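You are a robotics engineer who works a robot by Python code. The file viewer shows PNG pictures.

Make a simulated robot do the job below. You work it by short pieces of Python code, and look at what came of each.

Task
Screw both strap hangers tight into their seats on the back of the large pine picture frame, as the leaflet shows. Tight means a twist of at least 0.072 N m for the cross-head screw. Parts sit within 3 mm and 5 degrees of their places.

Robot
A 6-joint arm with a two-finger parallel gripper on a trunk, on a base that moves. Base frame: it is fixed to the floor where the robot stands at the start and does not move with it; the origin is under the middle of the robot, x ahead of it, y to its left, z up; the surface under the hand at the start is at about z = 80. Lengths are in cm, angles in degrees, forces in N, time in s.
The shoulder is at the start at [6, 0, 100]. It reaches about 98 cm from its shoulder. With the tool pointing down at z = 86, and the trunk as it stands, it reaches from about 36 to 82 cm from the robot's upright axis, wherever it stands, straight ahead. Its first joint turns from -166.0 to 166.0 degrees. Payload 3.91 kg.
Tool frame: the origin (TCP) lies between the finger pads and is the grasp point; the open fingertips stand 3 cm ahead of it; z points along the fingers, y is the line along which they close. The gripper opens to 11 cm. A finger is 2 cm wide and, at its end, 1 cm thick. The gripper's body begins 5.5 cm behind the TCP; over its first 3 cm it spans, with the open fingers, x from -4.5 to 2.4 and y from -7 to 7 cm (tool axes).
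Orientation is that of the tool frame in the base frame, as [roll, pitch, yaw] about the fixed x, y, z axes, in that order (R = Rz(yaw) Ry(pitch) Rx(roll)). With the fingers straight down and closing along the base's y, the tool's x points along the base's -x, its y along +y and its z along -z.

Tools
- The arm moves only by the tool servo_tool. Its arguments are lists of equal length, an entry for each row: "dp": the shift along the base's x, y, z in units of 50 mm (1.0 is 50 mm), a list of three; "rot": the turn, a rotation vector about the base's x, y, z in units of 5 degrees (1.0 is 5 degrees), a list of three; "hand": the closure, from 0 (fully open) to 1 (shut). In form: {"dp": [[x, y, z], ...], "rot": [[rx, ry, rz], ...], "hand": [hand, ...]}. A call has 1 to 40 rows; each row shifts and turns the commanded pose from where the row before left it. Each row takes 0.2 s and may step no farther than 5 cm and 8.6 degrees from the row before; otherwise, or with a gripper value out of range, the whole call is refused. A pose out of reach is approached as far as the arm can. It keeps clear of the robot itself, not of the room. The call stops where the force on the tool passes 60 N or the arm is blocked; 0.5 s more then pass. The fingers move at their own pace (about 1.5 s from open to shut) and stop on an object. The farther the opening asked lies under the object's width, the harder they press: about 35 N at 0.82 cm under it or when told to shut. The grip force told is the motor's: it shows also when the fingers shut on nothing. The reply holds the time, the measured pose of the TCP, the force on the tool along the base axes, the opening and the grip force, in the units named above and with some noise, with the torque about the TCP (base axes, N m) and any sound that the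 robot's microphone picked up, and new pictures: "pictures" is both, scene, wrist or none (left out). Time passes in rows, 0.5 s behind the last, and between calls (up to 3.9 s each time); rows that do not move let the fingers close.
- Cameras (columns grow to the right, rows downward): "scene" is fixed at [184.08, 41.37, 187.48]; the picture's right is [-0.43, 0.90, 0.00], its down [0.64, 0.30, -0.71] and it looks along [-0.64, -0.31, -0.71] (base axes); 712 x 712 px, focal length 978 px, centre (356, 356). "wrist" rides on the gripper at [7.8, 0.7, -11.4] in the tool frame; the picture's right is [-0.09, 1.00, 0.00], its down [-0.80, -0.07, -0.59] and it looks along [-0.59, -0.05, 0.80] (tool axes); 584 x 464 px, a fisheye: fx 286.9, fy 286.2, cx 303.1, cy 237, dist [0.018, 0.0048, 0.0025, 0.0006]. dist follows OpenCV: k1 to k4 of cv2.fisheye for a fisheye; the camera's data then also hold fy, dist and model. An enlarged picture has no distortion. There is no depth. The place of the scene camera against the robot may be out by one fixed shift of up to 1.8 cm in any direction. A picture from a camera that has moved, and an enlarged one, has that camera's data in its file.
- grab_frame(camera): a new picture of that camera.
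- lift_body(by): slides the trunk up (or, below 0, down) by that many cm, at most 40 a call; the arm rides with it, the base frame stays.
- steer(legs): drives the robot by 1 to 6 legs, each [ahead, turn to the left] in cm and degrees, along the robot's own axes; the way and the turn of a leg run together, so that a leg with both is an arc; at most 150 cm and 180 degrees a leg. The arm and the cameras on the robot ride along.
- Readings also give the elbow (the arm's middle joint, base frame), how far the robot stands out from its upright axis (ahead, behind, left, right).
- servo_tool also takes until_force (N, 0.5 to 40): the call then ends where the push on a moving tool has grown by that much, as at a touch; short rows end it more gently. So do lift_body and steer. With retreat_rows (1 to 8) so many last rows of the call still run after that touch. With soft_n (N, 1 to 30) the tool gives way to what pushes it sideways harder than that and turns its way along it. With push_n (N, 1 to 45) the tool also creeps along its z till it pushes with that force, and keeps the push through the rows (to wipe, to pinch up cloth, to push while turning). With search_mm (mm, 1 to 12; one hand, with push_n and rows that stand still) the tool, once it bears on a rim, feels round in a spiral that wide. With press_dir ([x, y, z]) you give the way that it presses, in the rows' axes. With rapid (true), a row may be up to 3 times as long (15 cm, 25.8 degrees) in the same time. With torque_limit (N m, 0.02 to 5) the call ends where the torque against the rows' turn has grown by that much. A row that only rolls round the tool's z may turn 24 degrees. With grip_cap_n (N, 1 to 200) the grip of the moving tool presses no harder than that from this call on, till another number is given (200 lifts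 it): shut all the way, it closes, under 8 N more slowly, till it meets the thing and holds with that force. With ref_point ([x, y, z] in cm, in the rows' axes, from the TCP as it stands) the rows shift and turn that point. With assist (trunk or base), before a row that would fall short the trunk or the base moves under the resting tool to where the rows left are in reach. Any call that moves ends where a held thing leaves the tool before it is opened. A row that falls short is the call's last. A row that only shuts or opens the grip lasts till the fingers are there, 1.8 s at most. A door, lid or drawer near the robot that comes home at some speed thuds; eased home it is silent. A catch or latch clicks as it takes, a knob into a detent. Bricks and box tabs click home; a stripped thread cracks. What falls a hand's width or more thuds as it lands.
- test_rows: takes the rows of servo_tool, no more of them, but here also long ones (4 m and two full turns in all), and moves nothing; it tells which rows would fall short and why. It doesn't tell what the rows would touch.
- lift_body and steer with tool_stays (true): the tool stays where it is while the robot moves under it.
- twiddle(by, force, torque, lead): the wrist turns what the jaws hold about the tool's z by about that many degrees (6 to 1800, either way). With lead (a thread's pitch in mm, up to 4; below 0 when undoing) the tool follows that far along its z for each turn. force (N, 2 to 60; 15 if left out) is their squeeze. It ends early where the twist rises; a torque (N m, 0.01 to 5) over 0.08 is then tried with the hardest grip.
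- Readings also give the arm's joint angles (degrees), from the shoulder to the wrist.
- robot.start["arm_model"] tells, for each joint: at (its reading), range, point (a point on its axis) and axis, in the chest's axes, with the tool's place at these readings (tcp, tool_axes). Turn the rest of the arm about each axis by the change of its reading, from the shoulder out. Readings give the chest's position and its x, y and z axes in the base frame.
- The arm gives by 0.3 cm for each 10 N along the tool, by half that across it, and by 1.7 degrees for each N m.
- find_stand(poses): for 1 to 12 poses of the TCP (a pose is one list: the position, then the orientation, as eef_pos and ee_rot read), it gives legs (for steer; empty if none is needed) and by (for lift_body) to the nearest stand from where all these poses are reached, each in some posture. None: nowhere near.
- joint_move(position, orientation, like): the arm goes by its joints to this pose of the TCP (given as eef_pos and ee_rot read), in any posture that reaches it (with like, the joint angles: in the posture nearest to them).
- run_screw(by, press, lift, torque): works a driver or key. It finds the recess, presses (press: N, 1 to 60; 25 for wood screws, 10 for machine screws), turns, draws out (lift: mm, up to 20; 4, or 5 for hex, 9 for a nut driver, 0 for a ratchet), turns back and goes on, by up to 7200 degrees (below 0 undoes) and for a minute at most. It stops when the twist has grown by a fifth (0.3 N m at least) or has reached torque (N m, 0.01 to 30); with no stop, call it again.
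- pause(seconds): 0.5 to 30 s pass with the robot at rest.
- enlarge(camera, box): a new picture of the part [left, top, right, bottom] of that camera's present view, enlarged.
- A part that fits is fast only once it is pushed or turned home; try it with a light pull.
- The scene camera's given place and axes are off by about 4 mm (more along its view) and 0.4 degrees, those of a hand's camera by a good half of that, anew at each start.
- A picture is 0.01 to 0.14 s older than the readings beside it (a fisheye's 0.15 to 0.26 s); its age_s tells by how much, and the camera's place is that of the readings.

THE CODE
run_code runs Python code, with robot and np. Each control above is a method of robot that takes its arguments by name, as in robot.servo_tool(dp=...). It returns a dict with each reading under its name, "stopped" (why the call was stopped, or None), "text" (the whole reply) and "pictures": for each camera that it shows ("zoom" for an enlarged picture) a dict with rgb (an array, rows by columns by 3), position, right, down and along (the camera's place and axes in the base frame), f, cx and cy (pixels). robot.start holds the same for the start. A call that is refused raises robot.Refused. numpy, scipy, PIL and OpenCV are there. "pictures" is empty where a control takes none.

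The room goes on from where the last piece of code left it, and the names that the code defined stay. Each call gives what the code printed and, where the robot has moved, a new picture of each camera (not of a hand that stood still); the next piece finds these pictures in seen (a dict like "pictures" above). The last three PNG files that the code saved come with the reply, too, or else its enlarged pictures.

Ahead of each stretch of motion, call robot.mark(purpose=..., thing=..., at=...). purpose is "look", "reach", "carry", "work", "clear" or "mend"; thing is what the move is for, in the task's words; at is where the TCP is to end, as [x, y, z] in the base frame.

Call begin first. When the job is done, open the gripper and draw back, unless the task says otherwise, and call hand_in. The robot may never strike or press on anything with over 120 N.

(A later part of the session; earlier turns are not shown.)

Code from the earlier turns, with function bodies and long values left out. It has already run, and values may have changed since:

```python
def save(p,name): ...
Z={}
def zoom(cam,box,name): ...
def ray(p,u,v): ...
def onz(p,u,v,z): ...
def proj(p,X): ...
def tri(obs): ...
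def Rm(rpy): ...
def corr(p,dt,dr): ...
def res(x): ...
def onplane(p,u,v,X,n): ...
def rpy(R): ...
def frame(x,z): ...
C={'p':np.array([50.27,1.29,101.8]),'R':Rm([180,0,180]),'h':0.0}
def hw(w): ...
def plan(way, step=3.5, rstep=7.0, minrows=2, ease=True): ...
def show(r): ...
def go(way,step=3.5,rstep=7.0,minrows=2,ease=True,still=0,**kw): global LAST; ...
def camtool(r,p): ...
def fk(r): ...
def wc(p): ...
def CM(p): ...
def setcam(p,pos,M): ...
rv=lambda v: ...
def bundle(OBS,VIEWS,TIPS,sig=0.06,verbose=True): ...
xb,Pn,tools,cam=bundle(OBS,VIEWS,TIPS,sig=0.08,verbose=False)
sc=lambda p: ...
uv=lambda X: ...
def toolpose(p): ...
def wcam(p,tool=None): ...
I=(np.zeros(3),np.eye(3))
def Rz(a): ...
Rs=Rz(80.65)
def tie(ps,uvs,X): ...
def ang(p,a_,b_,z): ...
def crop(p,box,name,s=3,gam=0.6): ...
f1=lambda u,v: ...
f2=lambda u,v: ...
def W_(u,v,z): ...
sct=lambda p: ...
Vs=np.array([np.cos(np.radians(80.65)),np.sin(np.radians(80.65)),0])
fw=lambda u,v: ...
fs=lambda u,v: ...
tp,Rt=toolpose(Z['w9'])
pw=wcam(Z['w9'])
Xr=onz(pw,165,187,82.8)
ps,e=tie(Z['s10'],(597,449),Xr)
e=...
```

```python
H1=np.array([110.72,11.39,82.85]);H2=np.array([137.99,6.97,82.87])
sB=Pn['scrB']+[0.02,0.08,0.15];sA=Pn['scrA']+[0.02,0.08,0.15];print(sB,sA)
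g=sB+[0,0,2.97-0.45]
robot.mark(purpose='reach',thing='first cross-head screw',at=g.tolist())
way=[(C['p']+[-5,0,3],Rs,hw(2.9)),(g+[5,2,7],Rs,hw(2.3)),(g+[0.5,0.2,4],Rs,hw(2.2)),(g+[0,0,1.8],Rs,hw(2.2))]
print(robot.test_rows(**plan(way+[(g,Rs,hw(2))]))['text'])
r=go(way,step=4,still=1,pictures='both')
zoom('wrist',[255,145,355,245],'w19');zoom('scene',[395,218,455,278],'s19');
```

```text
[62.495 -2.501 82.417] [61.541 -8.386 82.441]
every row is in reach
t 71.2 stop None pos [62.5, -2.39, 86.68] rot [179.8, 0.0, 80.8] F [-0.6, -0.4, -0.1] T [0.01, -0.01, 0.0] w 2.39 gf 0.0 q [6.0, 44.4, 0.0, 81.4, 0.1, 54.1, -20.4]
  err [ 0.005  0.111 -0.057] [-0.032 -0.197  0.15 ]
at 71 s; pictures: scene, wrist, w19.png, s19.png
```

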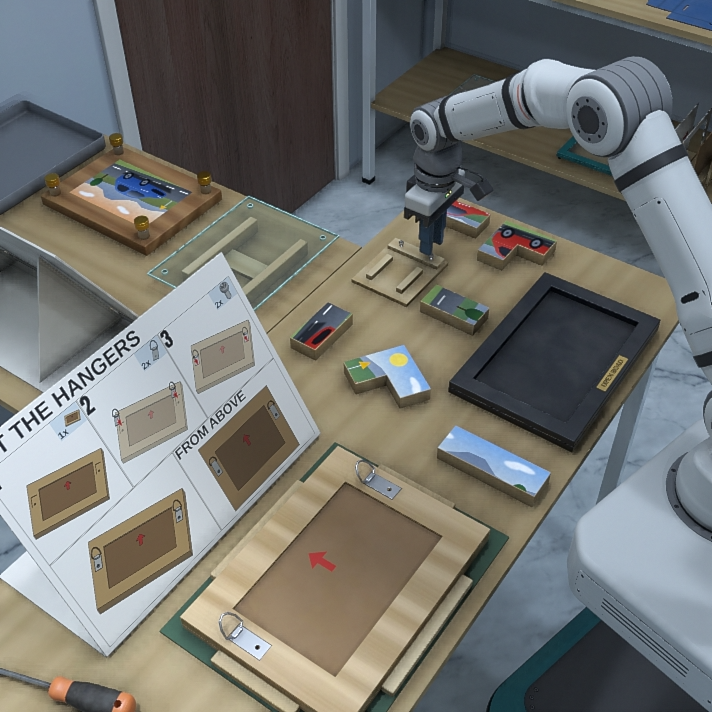

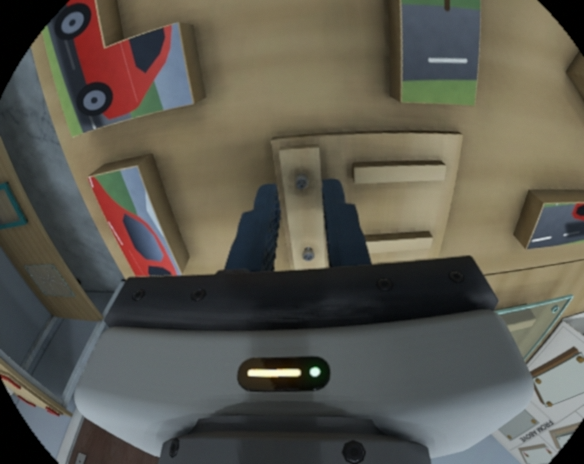

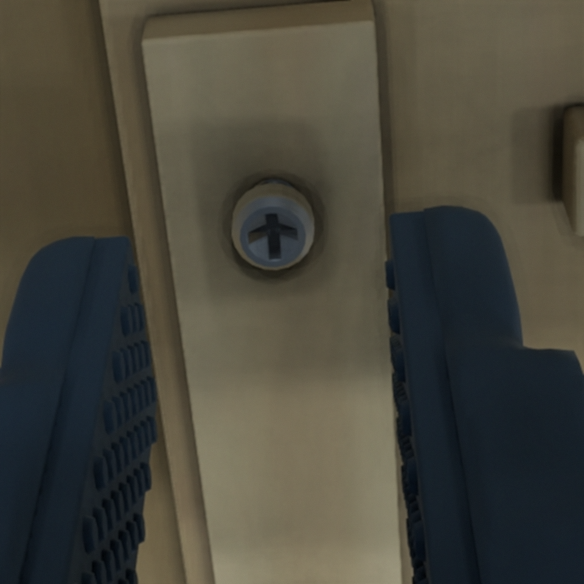

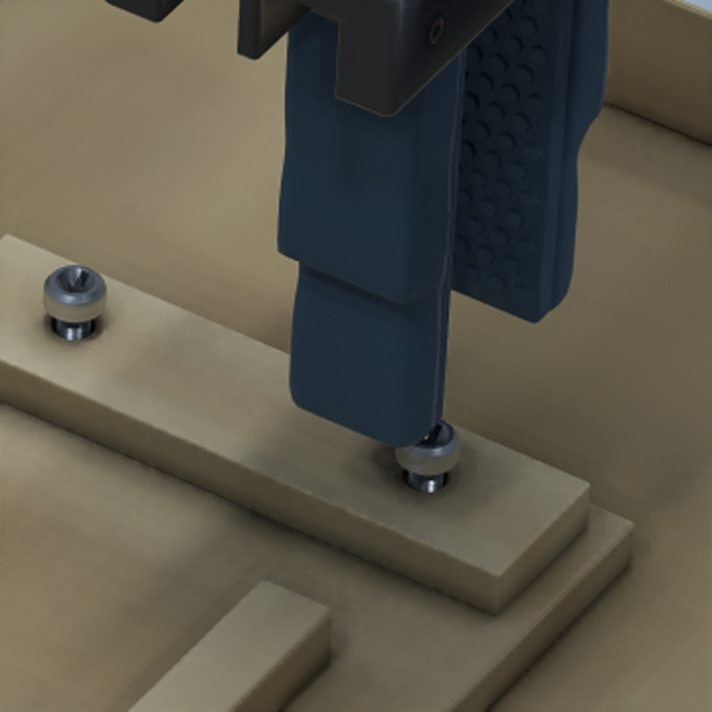

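```python
tp,Rt=toolpose(Z['w19']);pI=wcam(Z['w19'],I);pw=wcam(Z['w19']);print(tp,rpy(Rt))
fl=onz(pI,128,237,2.97);print(fl,onz(pI,391,213,2.97),onz(pI,157,437,2.97))
ps,e=tie(Z['s19'],(536,323),tp+Rt@fl);print(e)
for n,a_,b_ in[('top',(428,434),(273,235)),('blk3',(499,576),(375,21)),('blk2',(588,483),(143,39))]:
    X,e=tri([(ps,*a_),(pw,*b_)]);print(n,X,Rt.T@(X-tp),e)
print(onz(pI,231,225,4.5),onz(pI,315,222,4.5))
crop(Z['w19'],(200,150,350,300),'c1',s=4);crop(Z['s19'],(10,240,140,370),'c2',s=5)
```

```text
[62.493 -2.493 86.853] [-180.       0.104   80.968]
[ 0.953 -1.3    2.97 ] [0.969 1.278 2.97 ] [-1.375 -1.338  2.97 ]
[-0.086  0.118  0.053]
top [62.549 -2.404 82.37 ] [0.105 0.041 4.483] [0.016, 0.016]
blk3 [64.095 -0.657 81.569] [2.074 1.294 5.281] [0.004, 0.004]
blk2 [61.696 -0.253 81.608] [ 2.097 -1.139  5.242] [0.022, 0.022]
[ 0.274 -0.401  4.5  ] [0.225 0.504 4.5  ]
at 71 s; pictures: c1.png, c2.png
```

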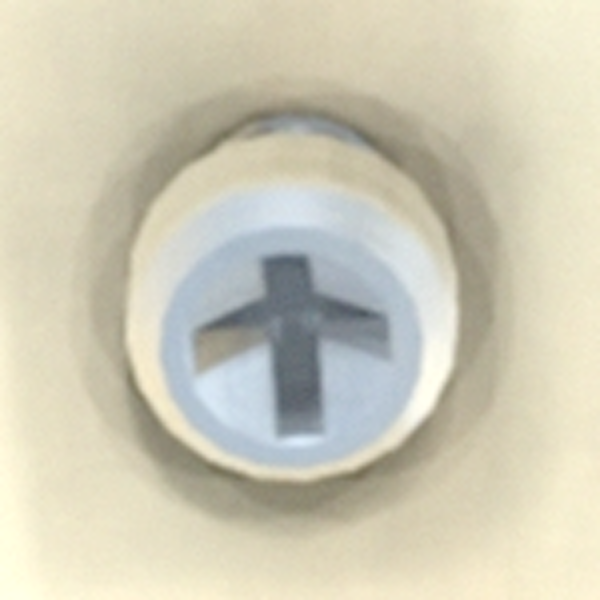

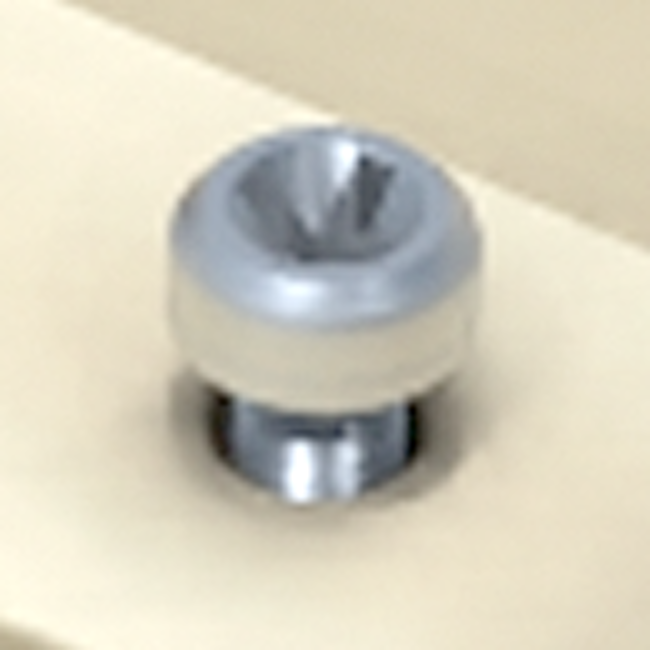

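```python
r=go([(C['p']+C['R']@np.array([0.085,0.045,1.93]),C['R'],hw(1.6))],step=0.7,still=1,until_force=4,pictures='both')
zoom('wrist',[255,145,355,245],'w20');zoom('scene',[395,218,455,278],'s20');
```

```text
t 73.1 stop None pos [62.7, -2.4, 84.83] rot [179.8, 0.0, 80.8] F [0.1, -0.1, 0.2] T [0.0, -0.04, 0.0] w 1.74 gf 0.0 q [5.9, 45.8, 0.0, 82.2, 0.1, 52.0, -20.3]
  err [0.147 0.024 0.023] [-0.032 -0.197  0.15 ]
at 73 s; pictures: scene, wrist, w20.png, s20.png
```

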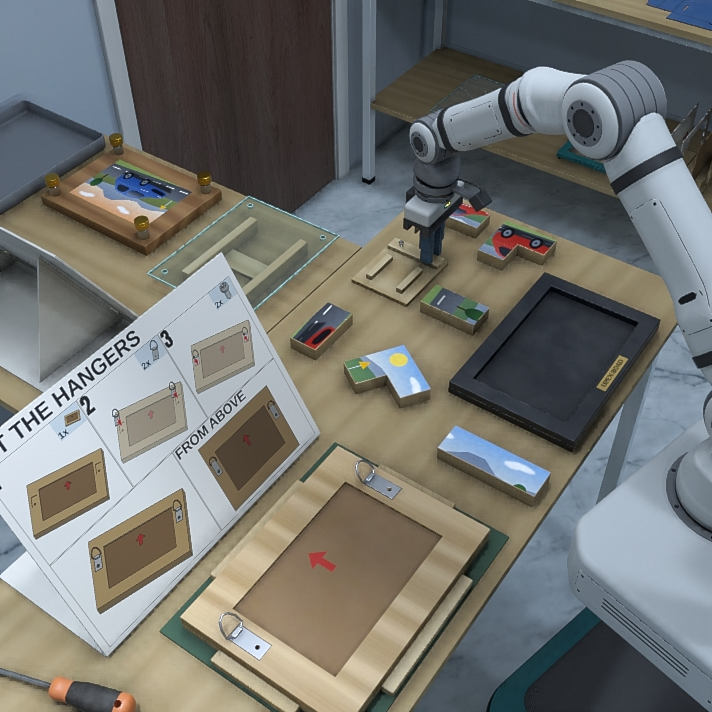

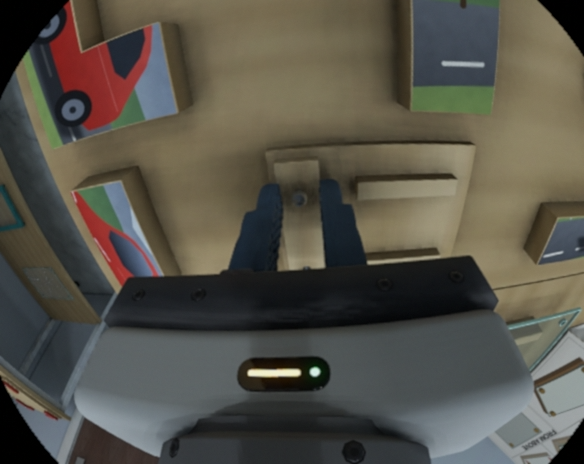

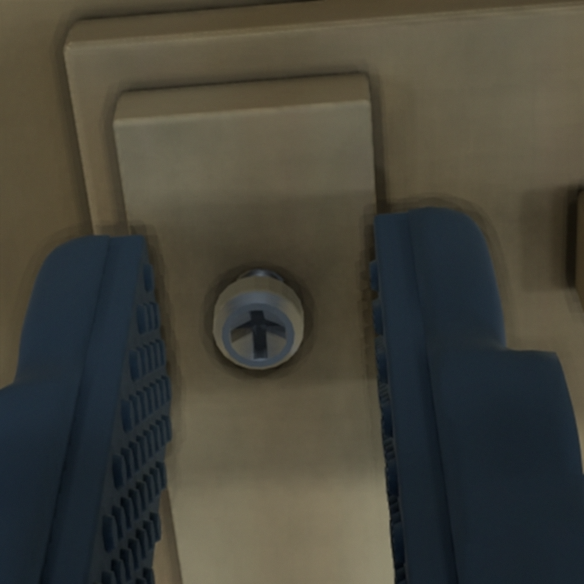

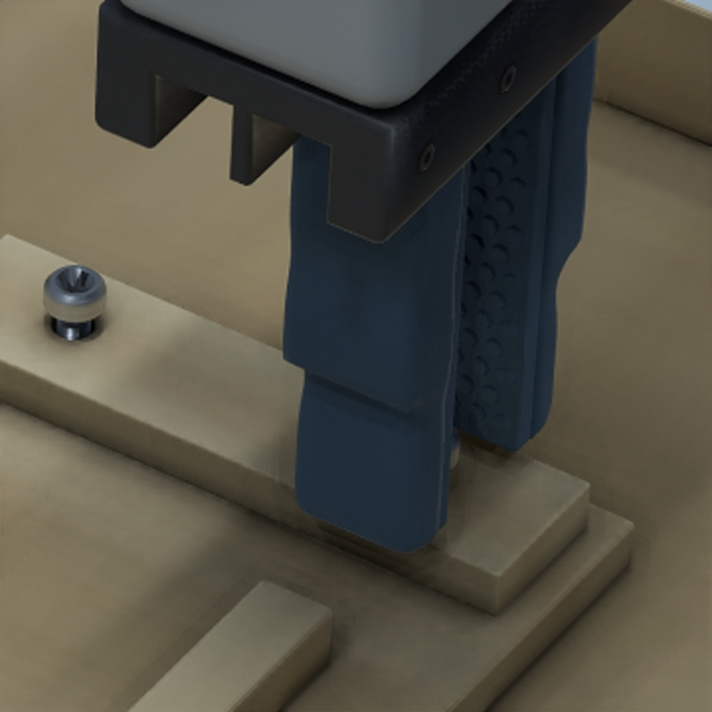

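```python
tp,Rt=toolpose(Z['w20']);pI=wcam(Z['w20'],I);pw=wcam(Z['w20']);print(tp,rpy(Rt))
fl=onz(pI,145,236,2.97);print(fl,onz(pI,375,214,2.97))
ps,e=tie(Z['s20'],(514,451),tp+Rt@fl);print(e)
for n,a_,b_ in[('top',(428,434),(258.5,336)),('blk3',(499,576),(371,100)),('blk2',(588,483),(114,122))]:
    X,e=tri([(ps,*a_),(pw,*b_)]);q=Rt.T@(X-tp);print(n,X,q,e)
    if n=='top':top=q
```

```text
[62.676 -2.504 84.946] [179.968   0.194  81.04 ]
[ 0.948 -1.133  2.97 ] [0.972 1.122 2.97 ]
[-0.168  0.102  0.154]
top [62.596 -2.399 82.597] [ 0.099 -0.096  2.348] [0.014, 0.014]
blk3 [64.137 -0.648 81.785] [2.071 1.152 3.154] [0.024, 0.024]
blk2 [61.737 -0.259 81.823] [ 2.083 -1.279  3.116] [0.011, 0.011]
at 73 s; pictures: none, as the robot has not moved
```

```python
print(onz(pI,258.5,336,2.55))
p_=C['p']+C['R']@np.array([0,-0.09,0])
r=go([(p_,C['R'],1.0)],minrows=1,still=6,grip_cap_n=22,pictures='both')
zoom('wrist',[255,145,355,245],'w21')
if 0.6<r['grip_width']<1.0:
    robot.mark(purpose='carry',thing='first cross-head screw',at=(H1+[0,0,3.8]).tolist())
    r=go([(C['p']+[0,0,1.0],C['R'],1.0),(C['p']+[0,0,2.2],C['R'],1.0)],step=0.6,pictures='both')
    zoom('wrist',[255,145,355,245],'w22');zoom('scene',[400,218,460,278],'s22');
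```

```text
[-0.028 -0.11   2.55 ]
t 75.1 stop None pos [62.47, -2.45, 84.94] rot [179.9, -0.1, 80.8] F [-0.4, -0.9, 0.1] T [-0.02, 0.0, -0.01] w 0.82 gf 24.1 q [6.0, 45.7, 0.0, 82.2, 0.1, 52.0, -20.3]
  err [ 0.005 -0.041  0.133] [ 0.083 -0.115  0.15 ]
t 76.6 stop None pos [62.49, -2.42, 87.06] rot [179.8, -0.1, 80.8] F [-0.2, -0.1, 0.0] T [0.02, 0.01, 0.02] w 0.82 gf 24.2 q [6.1, 44.0, 0.0, 81.6, 0.1, 54.3, -20.4]
  err [ 0.025 -0.011  0.053] [ 0.066 -0.214  0.15 ]
at 77 s; pictures: scene, wrist, w21.png, w22.png, s22.png
```

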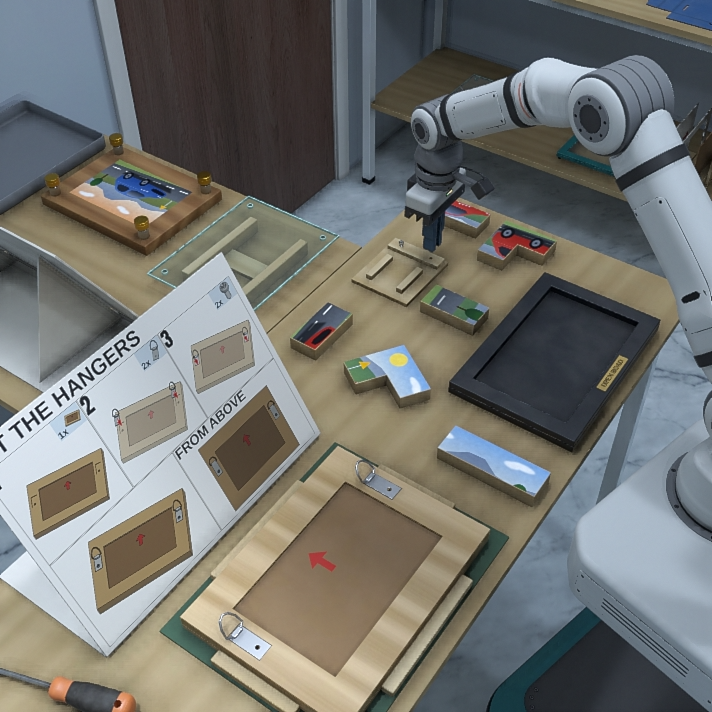

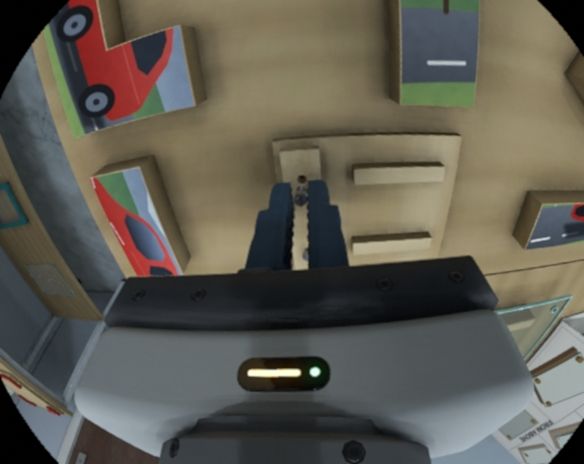

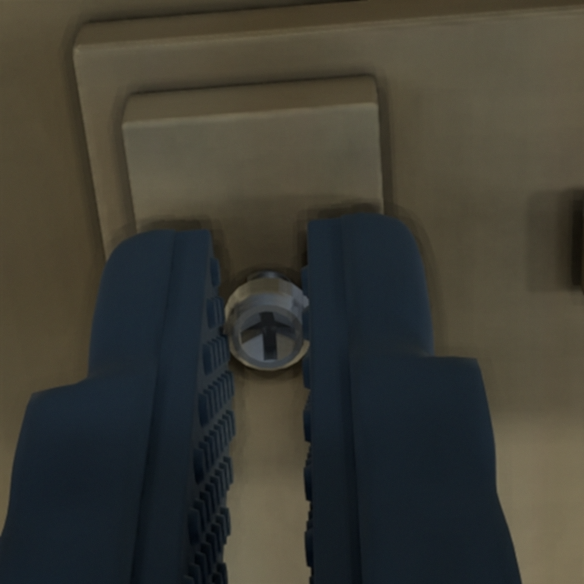

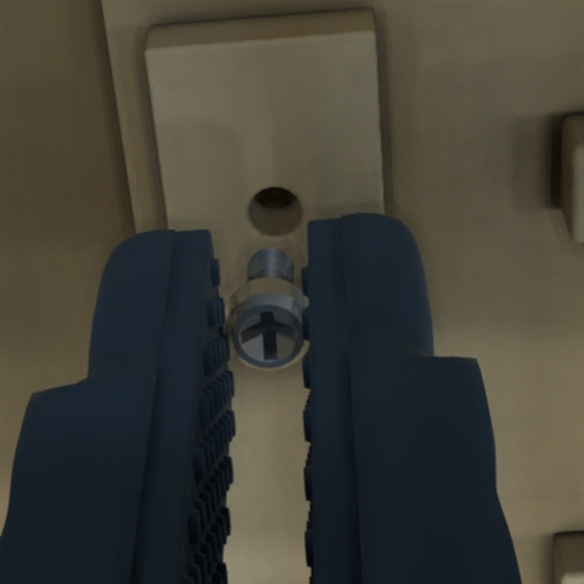

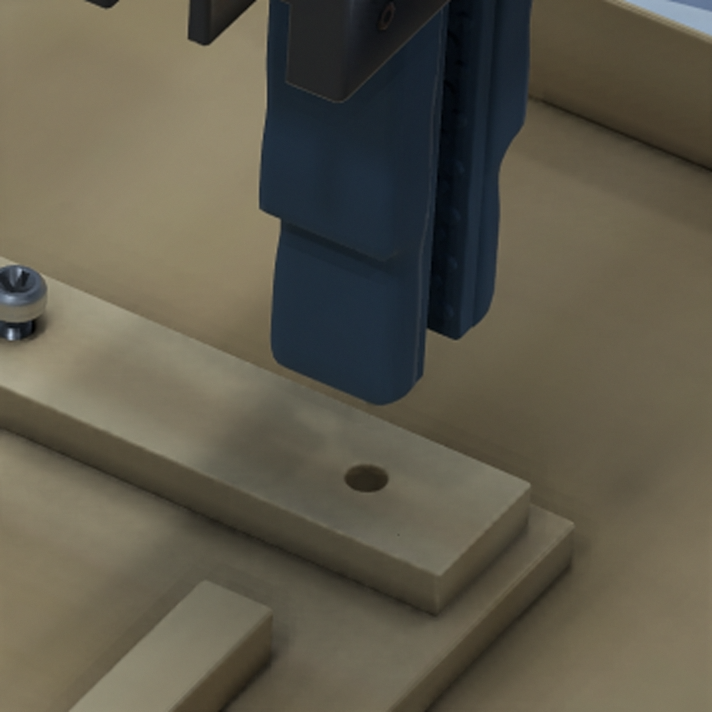

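```python
pI=wcam(Z['w22'],I)
print('top',onz(pI,268,335,2.55),[onz(pI,270,249,z) for z in(3.8,4.0,4.2)],onz(pI,247,268,3.8),onz(pI,294,266,3.8))
t=H1+[0,0,4.05+0.9]
way=[(C['p']+[4,1.5,4],Rs,1.0),(t+[-6,-1,4],Rs,1.0),(t+[-0.6,0,1.5],Rs,1.0),(t,Rs,1.0)]
r=go(way,step=4,still=2,pictures='both')
zoom('wrist',[255,145,355,245],'w23');zoom('scene',[355,450,415,510],'s23');
```

```text
top [-0.026 -0.015  2.55 ] [array([0.293, 0.028, 3.8  ]), array([0.196, 0.017, 4.   ]), array([0.099, 0.007, 4.2  ])] [ 0.098 -0.233  3.8  ] [0.076 0.26  3.8  ]
t 80.4 stop None pos [110.92, 11.7, 87.88] rot [179.9, 0.0, 80.9] F [-0.6, 0.2, 0.3] T [-0.03, -0.01, 0.0] w 0.82 gf 24.1 q [-46.6, 22.5, 0.0, 120.0, 0.0, 37.4, 32.3]
  err [0.2  0.31 0.08] [-0.016 -0.099  0.25 ]
at 80 s; pictures: scene, wrist, w23.png, s23.png
```

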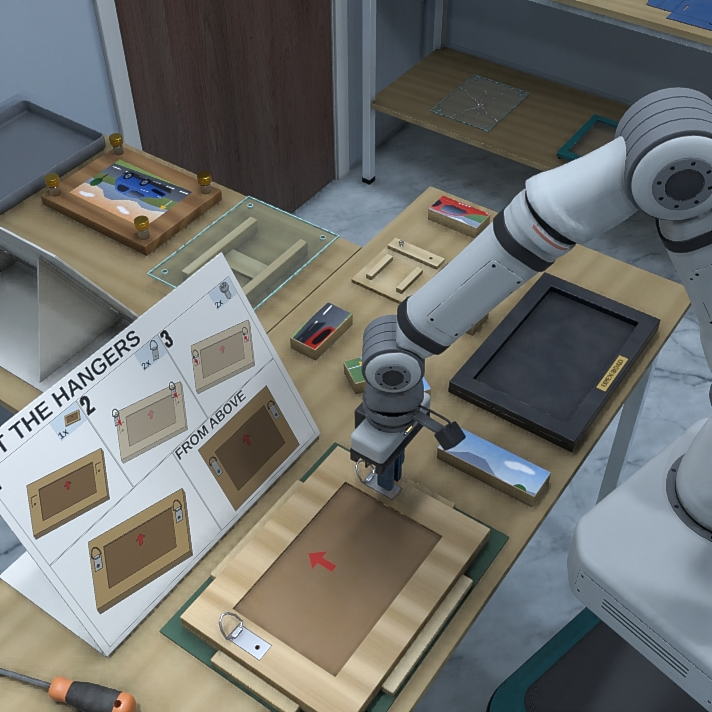

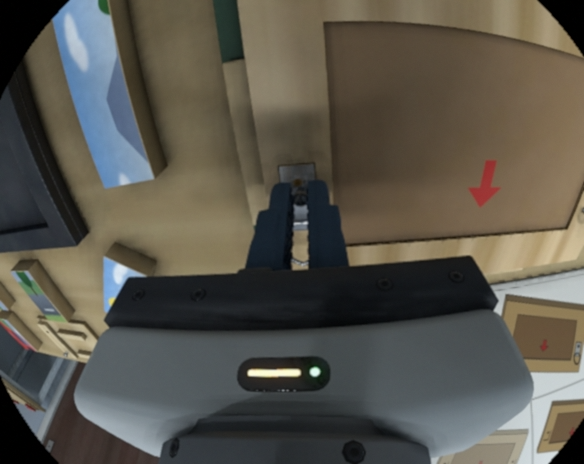

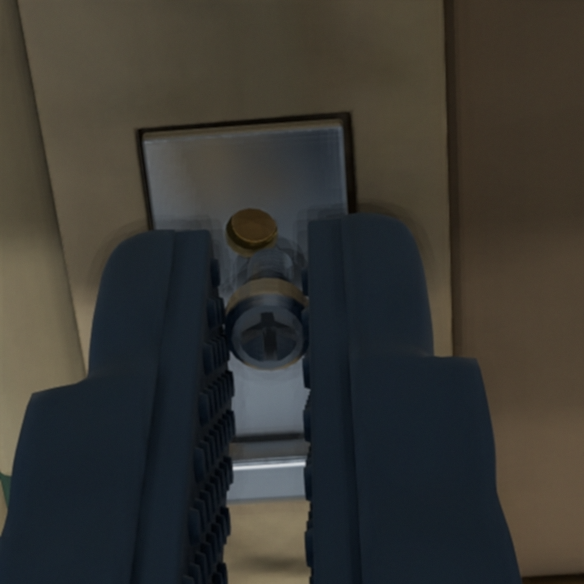

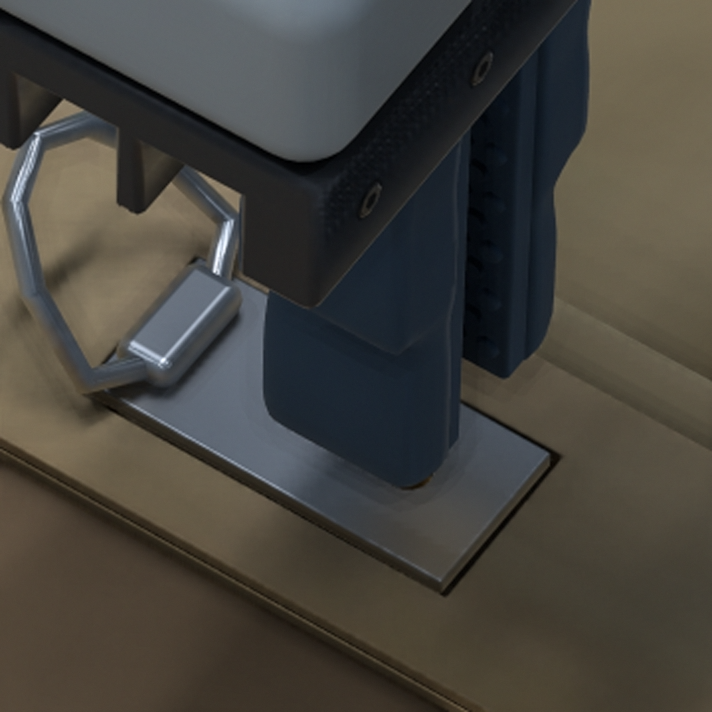

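```python
tp,Rt=toolpose(Z['w23']);pI=wcam(Z['w23'],I);pw=wcam(Z['w23']);print(tp,rpy(Rt))
fl=onz(pI,209,230,2.97);print(fl,onz(pI,308,221,2.97))
ps,e=tie(Z['s23'],(503,379),tp+Rt@fl);print(e)
for n,a_,b_ in[('rimL',(562,458),(136,129)),('rimR',(445,598),(351,111)),('plL',(550,455),(143,141)),('plR',(441,582),(342,124))]:
    X,e=tri([(ps,*a_),(pw,*b_)]);q=Rt.T@(X-tp);print(n,X,q,e)
crop(Z['w23'],(190,180,340,330),'c1',s=5)
for z in(4.9,5.0,5.1): print(z,onz(pI,251.5,232,z),onz(pI,253,226,z+.2))
# insert relative to the seat's near end, from the empty seats
for n,c in [('seat1',[(511,343),(424,448),(395,362)]),('seat2',[(552,404),(441,541),(420,427)])]:
    p=sct(Z[n]);a_,b_=onz(p,*c[0],82.8),onz(p,*c[1],82.8);h_=onz(p,*c[2],82.64);m=(a_+b_)/2;print((h_-m)@Vs,(h_-m)@np.cross(Vs,[0,0,1]),h_)
```

```text
[110.885  11.648  87.973] [-179.95     0.094   81.053]
[ 0.954 -0.501  2.97 ] [0.959 0.469 2.97 ]
[-0.193  0.195  0.083]
rimL [109.758  13.084  82.931] [ 1.252 -1.332  5.042] [0.023, 0.023]
rimR [112.033  12.684  82.875] [1.211 0.978 5.096] [0.016, 0.016]
plL [109.798  12.953  82.963] [ 1.128 -1.272  5.01 ] [0.026, 0.026]
plR [111.911  12.587  82.951] [1.095 0.872 5.02 ] [0.007, 0.007]
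4.9 [-0.017 -0.215  4.9  ] [-0.04  -0.203  5.1  ]
5.0 [-0.064 -0.221  5.   ] [-0.087 -0.21   5.2  ]
5.1 [-0.111 -0.228  5.1  ] [-0.134 -0.216  5.3  ]
-1.280484631355196 0.002128130087563062 [110.717  11.544  82.64 ]
-1.2780193818495016 0.012753313765766926 [137.932   7.029  82.64 ]
at 80 s; pictures: c1.png
```

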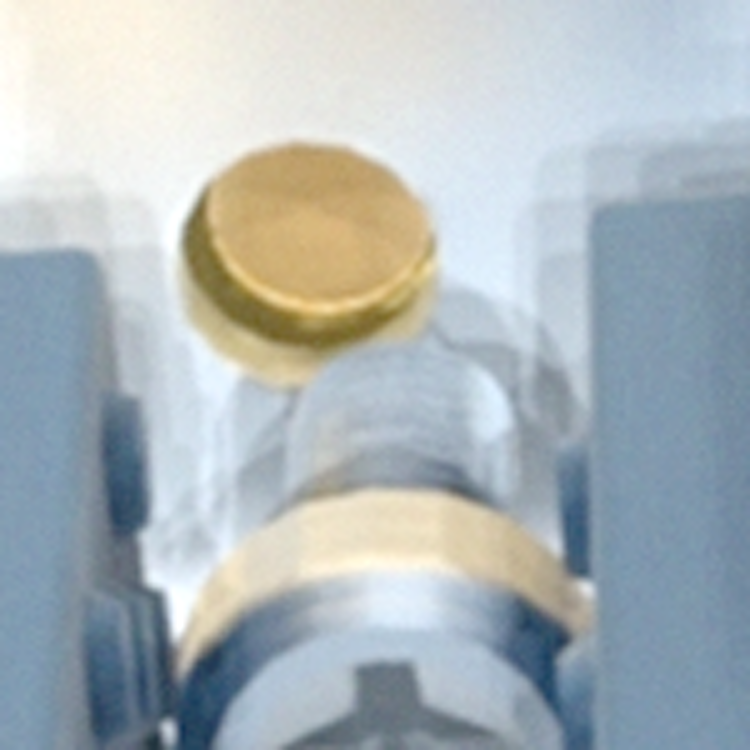

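```python
d=C['R']@np.array([-0.035,-0.205,0])
r=go([(C['p']+d+[0,0,-0.45],C['R'],1.0),(C['p']+d+[0,0,-0.8],C['R'],1.0)],step=0.3,ease=False,still=1,until_force=2.5,pictures='both')
p=zoom('wrist',[255,145,355,245],'w24');crop(p,(120,110,400,390),'c1',s=3);zoom('scene',[355,450,415,510],'s24');print(toolpose(p)[0])
```

```text
t 81.4 stop None pos [110.53, 11.38, 86.99] rot [179.9, -0.1, 80.9] F [-0.3, 0.5, 0.3] T [-0.02, -0.02, 0.01] w 0.82 gf 24.0 q [-46.3, 23.5, 0.0, 120.3, 0.0, 36.1, 31.9]
  err [ 0.018 -0.009 -0.01 ] [ 0.083 -0.115  0.25 ]
[110.613  11.554  87.079]
at 81 s; pictures: scene, wrist, w24.png, c1.png, s24.png
```

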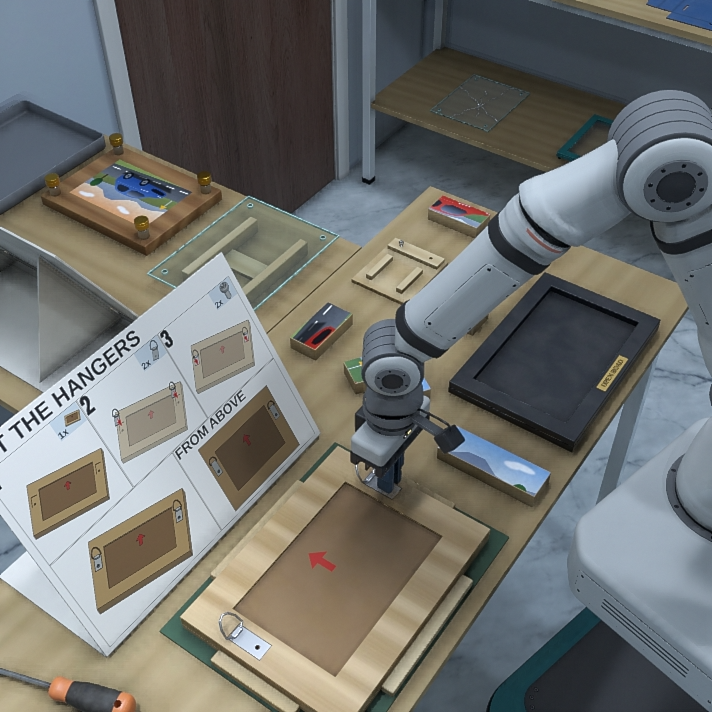

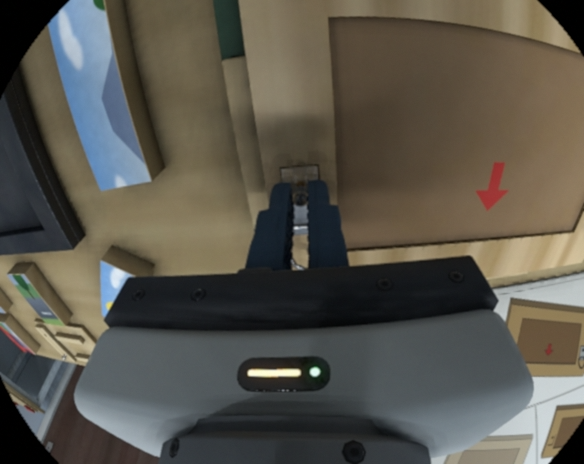

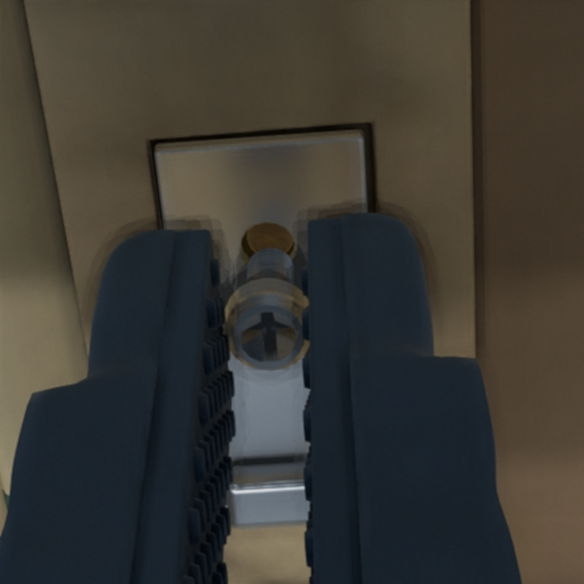

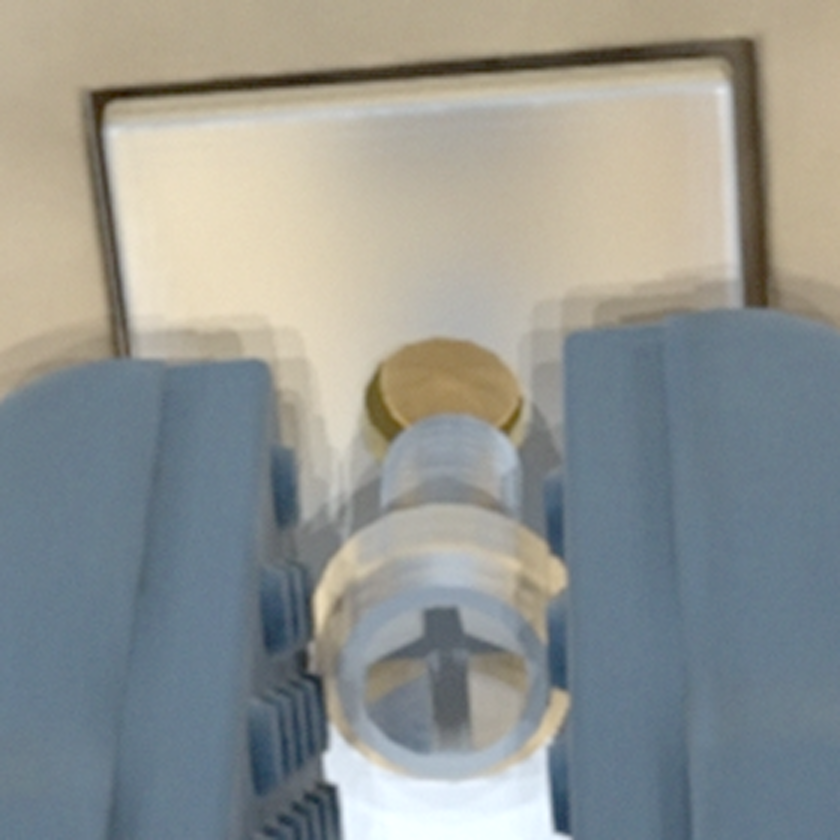

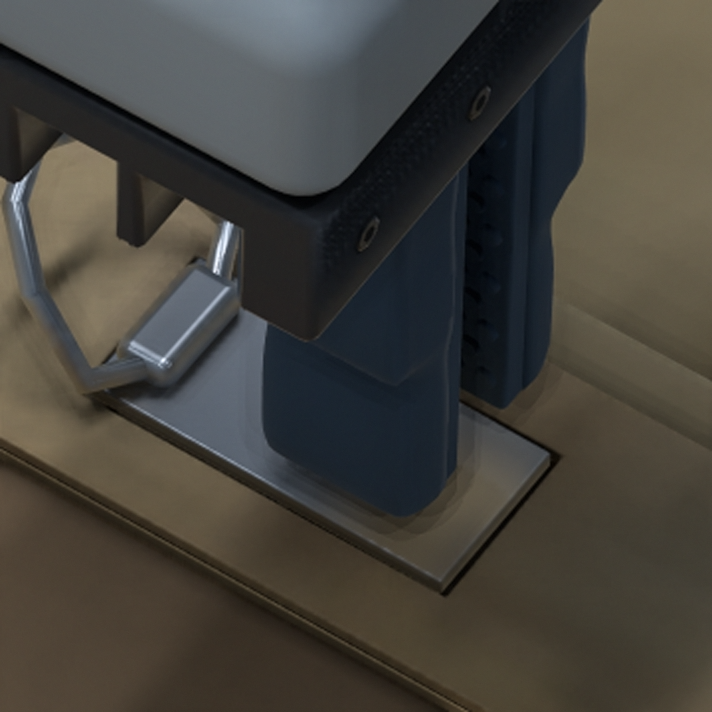

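```python
def seatfix(wn,sn,sf,pts,dins=1.28):
    tp,Rt=toolpose(Z[wn]);pw=wcam(Z[wn])
    ps,e=tie(Z[sn],sf,tp+Rt@np.array([0.955,-0.49,2.97]));o=[]
    for a_,b_ in pts:
        X,e=tri([(ps,*a_),(pw,*b_)]);o.append(Rt.T@(X-tp));print(X,o[-1],e)
    m=(o[0]+o[1])/2;return m-[dins,0,0]
fw=lambda u,v:(120+u/3,110+v/3)
print(seatfix('w24','s24',(501,410),[((562,458),fw(82,90)),((445,598),fw(755,38)),((550,455),fw(103,129)),((441,582),fw(730,81))]))
pI=wcam(Z['w24'],I);print(onz(pI,*fw(445,410),4.2),onz(pI,*fw(452,385),4.4))
```

```text
[109.716  13.117  82.873] [ 1.409 -1.126  4.206] [0.017, 0.017]
[111.979  12.705  82.8  ] [1.355 1.173 4.276] [0.016, 0.016]
[109.751  12.981  82.897] [ 1.28  -1.071  4.182] [0.011, 0.011]
[111.866  12.608  82.893] [1.242 1.077 4.184] [0.021, 0.021]
[0.102 0.023 4.241]
[ 0.128 -0.008  4.2  ] [0.126 0.015 4.4  ]
at 81 s; pictures: none, as the robot has not moved
```

```python
d=C['R']@np.array([0.11,0.005,0]);p0=C['p'].copy()
r=go([(p0+d+[0,0,-0.05],C['R'],1.0),(p0+d+[0,0,-1.0],C['R'],1.0)],step=0.1,ease=False,until_force=2.5,pictures='both')
p=zoom('wrist',[255,145,355,245],'w25');crop(p,(120,110,400,390),'c1',s=3);zoom('scene',[355,450,415,510],'s25');print(toolpose(p)[0])
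```

```text
t 83.4 stop stopped in row 7: the force on the tool changed by as much as was asked; the commanded pose now lies on the row's line, as far along as the tool got pos [110.56, 11.44, 86.72] rot [179.8, 0.0, 80.8] F [0.1, 0.4, 1.2] T [-0.02, 0.03, 0.03] w 0.82 gf 25.0 q [-46.3, 23.8, 0.0, 120.4, 0.0, 35.7, 32.0]
clock: 83.4
eef_pos: [110.56, 11.44, 86.72]
ee_rot: [179.8, 0.0, 80.8]
ft_force: [0.1, 0.4, 1.2]
ft_torque: [-0.02, 0.03, 0.03]
grip_width: 0.82
grip_force: 25.0
joint angles: [-46.3, 23.8, 0.0, 120.4, 0.0, 35.7, 32.0]
elbow: [100.77, 34.3, 135.2]
joints allow a turn about the tool's z of: [140.0, -200.0]
trunk travel left (down, up): [-42.5, 18.5]
robot x, y, heading: [95.77, 57.89, -113.6]
stands out: [42.6, 26.0, 38.1, 26.3]
chest position: [95.8, 57.9, 99.98]
chest axes: [[-0.3964, -0.9181, 0.0], [0.9181, -0.3964, 0.0], [0.0, -0.0001, 1.0]]
stopped in row 7: the force on the tool changed by as much as was asked; the commanded pose now lies on the row's line, as far along as the tool got
  err [0. 0. 0.] [0. 0. 0.]
[110.615  11.41   86.758]
at 83 s; pictures: scene, wrist, w25.png, c1.png, s25.png
```

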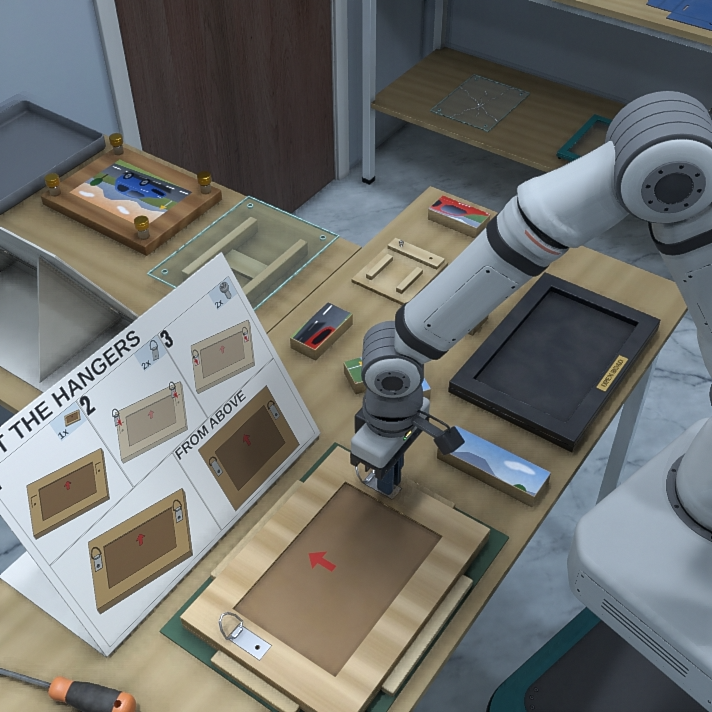

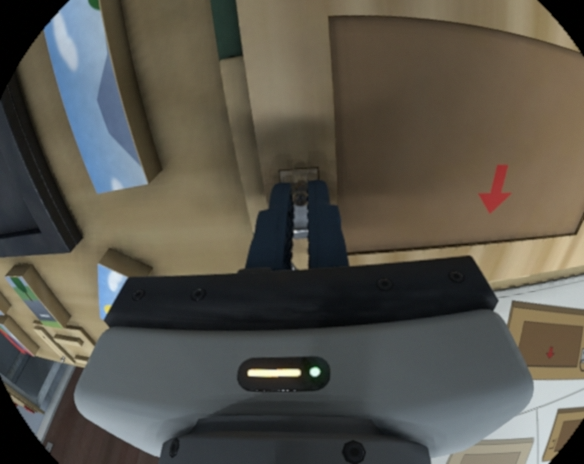

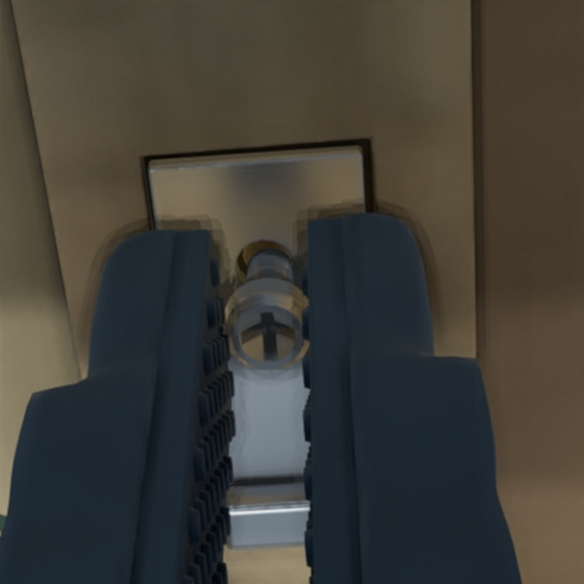

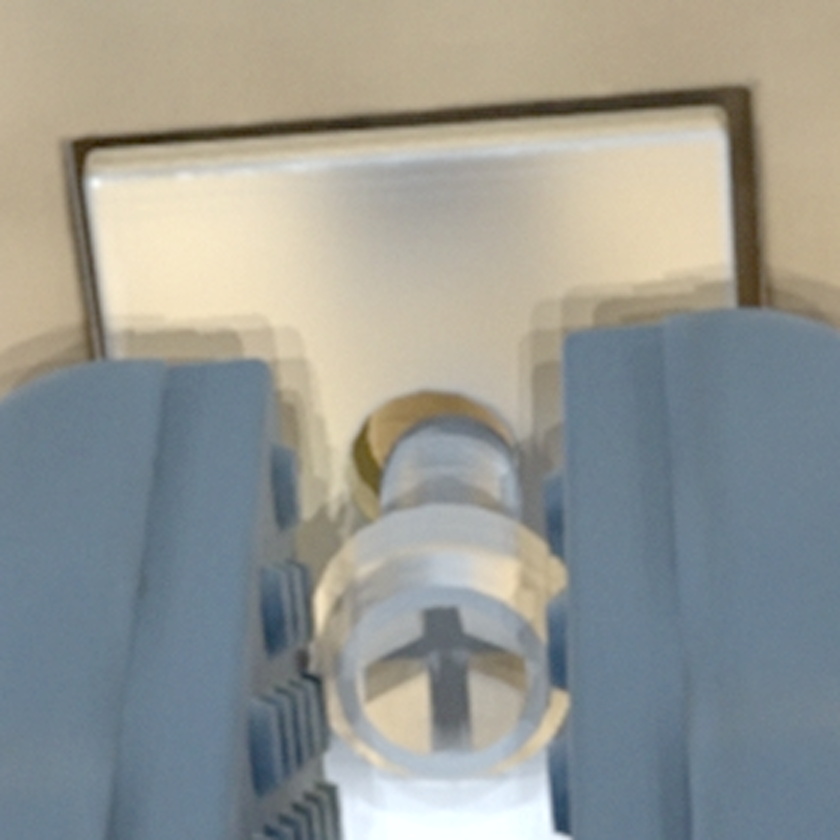

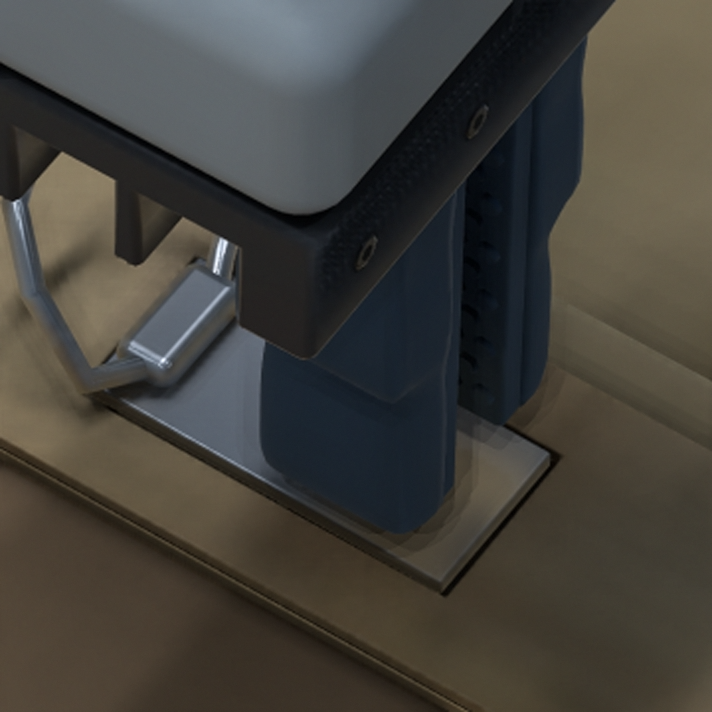

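```python
print(seatfix('w25','s25',(499,427),[((562,458),fw(64,141)),((445,598),fw(750,87)),((550,455),fw(87,182)),((441,582),fw(727,131))]))
pI=wcam(Z['w25'],I);print(onz(pI,*fw(435,462),3.87),onz(pI,*fw(452,477),3.87))
d=C['R']@np.array([0.05,-0.055,0]);p0=C['p'].copy()
r=go([(p0+d+[0,0,0.06],C['R'],1.0)],minrows=1,still=1)
r=go([(p0+d+[0,0,-0.7],C['R'],1.0)],step=0.1,ease=False,until_force=3,pictures='both')
p=zoom('wrist',[255,145,355,245],'w26');crop(p,(120,110,400,390),'c1',s=3);zoom('scene',[355,450,415,510],'s26');print(toolpose(p)[0])
```

```text
[109.663  12.937  82.803] [ 1.37  -1.178  3.952] [0.012, 0.012]
[111.947  12.533  82.758] [1.328 1.141 3.998] [0.013, 0.013]
[109.705  12.802  82.842] [ 1.242 -1.116  3.914] [0.021, 0.021]
[111.843  12.439  82.863] [1.218 1.052 3.892] [0.008, 0.008]
[ 0.069 -0.019  3.975]
[ 0.092 -0.045  3.87 ] [0.029 0.009 3.87 ]
t 83.8 stop None pos [110.54, 11.59, 86.91] rot [179.8, 0.0, 80.9] F [0.2, -0.4, 0.0] T [0.0, -0.02, -0.03] w 0.82 gf 24.5 q [-46.3, 23.7, 0.0, 120.5, 0.0, 35.8, 32.0]
  err [0.026 0.092 0.13 ] [0.  0.  0.1]
t 86.1 stop stopped in row 8: the force on the tool changed by as much as was asked; the commanded pose now lies on the row's line, as far along as the tool got pos [110.54, 11.43, 86.18] rot [179.8, 0.0, 80.8] F [0.3, 0.3, 0.4] T [0.0, -0.03, -0.01] w 0.82 gf 24.7 q [-46.3, 24.4, 0.0, 120.7, 0.1, 34.8, 31.9]
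clock: 86.1
eef_pos: [110.54, 11.43, 86.18]
ee_rot: [179.8, 0.0, 80.8]
ft_force: [0.3, 0.3, 0.4]
ft_torque: [0.0, -0.03, -0.01]
grip_width: 0.82
grip_force: 24.7
joint angles: [-46.3, 24.4, 0.0, 120.7, 0.1, 34.8, 31.9]
elbow: [101.1, 33.67, 134.82]
joints allow a turn about the tool's z of: [140.0, -200.0]
trunk travel left (down, up): [-42.5, 18.5]
robot x, y, heading: [95.77, 57.89, -113.6]
stands out: [42.6, 26.0, 38.0, 26.3]
chest position: [95.8, 57.9, 99.98]
chest axes: [[-0.3964, -0.9181, 0.0], [0.9181, -0.3964, 0.0], [0.0, -0.0001, 1.0]]
stopped in row 8: the force on the tool changed by as much as was asked; the commanded pose now lies on the row's line, as far along as the tool got
  err [0. 0. 0.] [0. 0. 0.]
[110.783  11.544  86.141]
at 86 s; pictures: scene, wrist, w26.png, c1.png, s26.png
```

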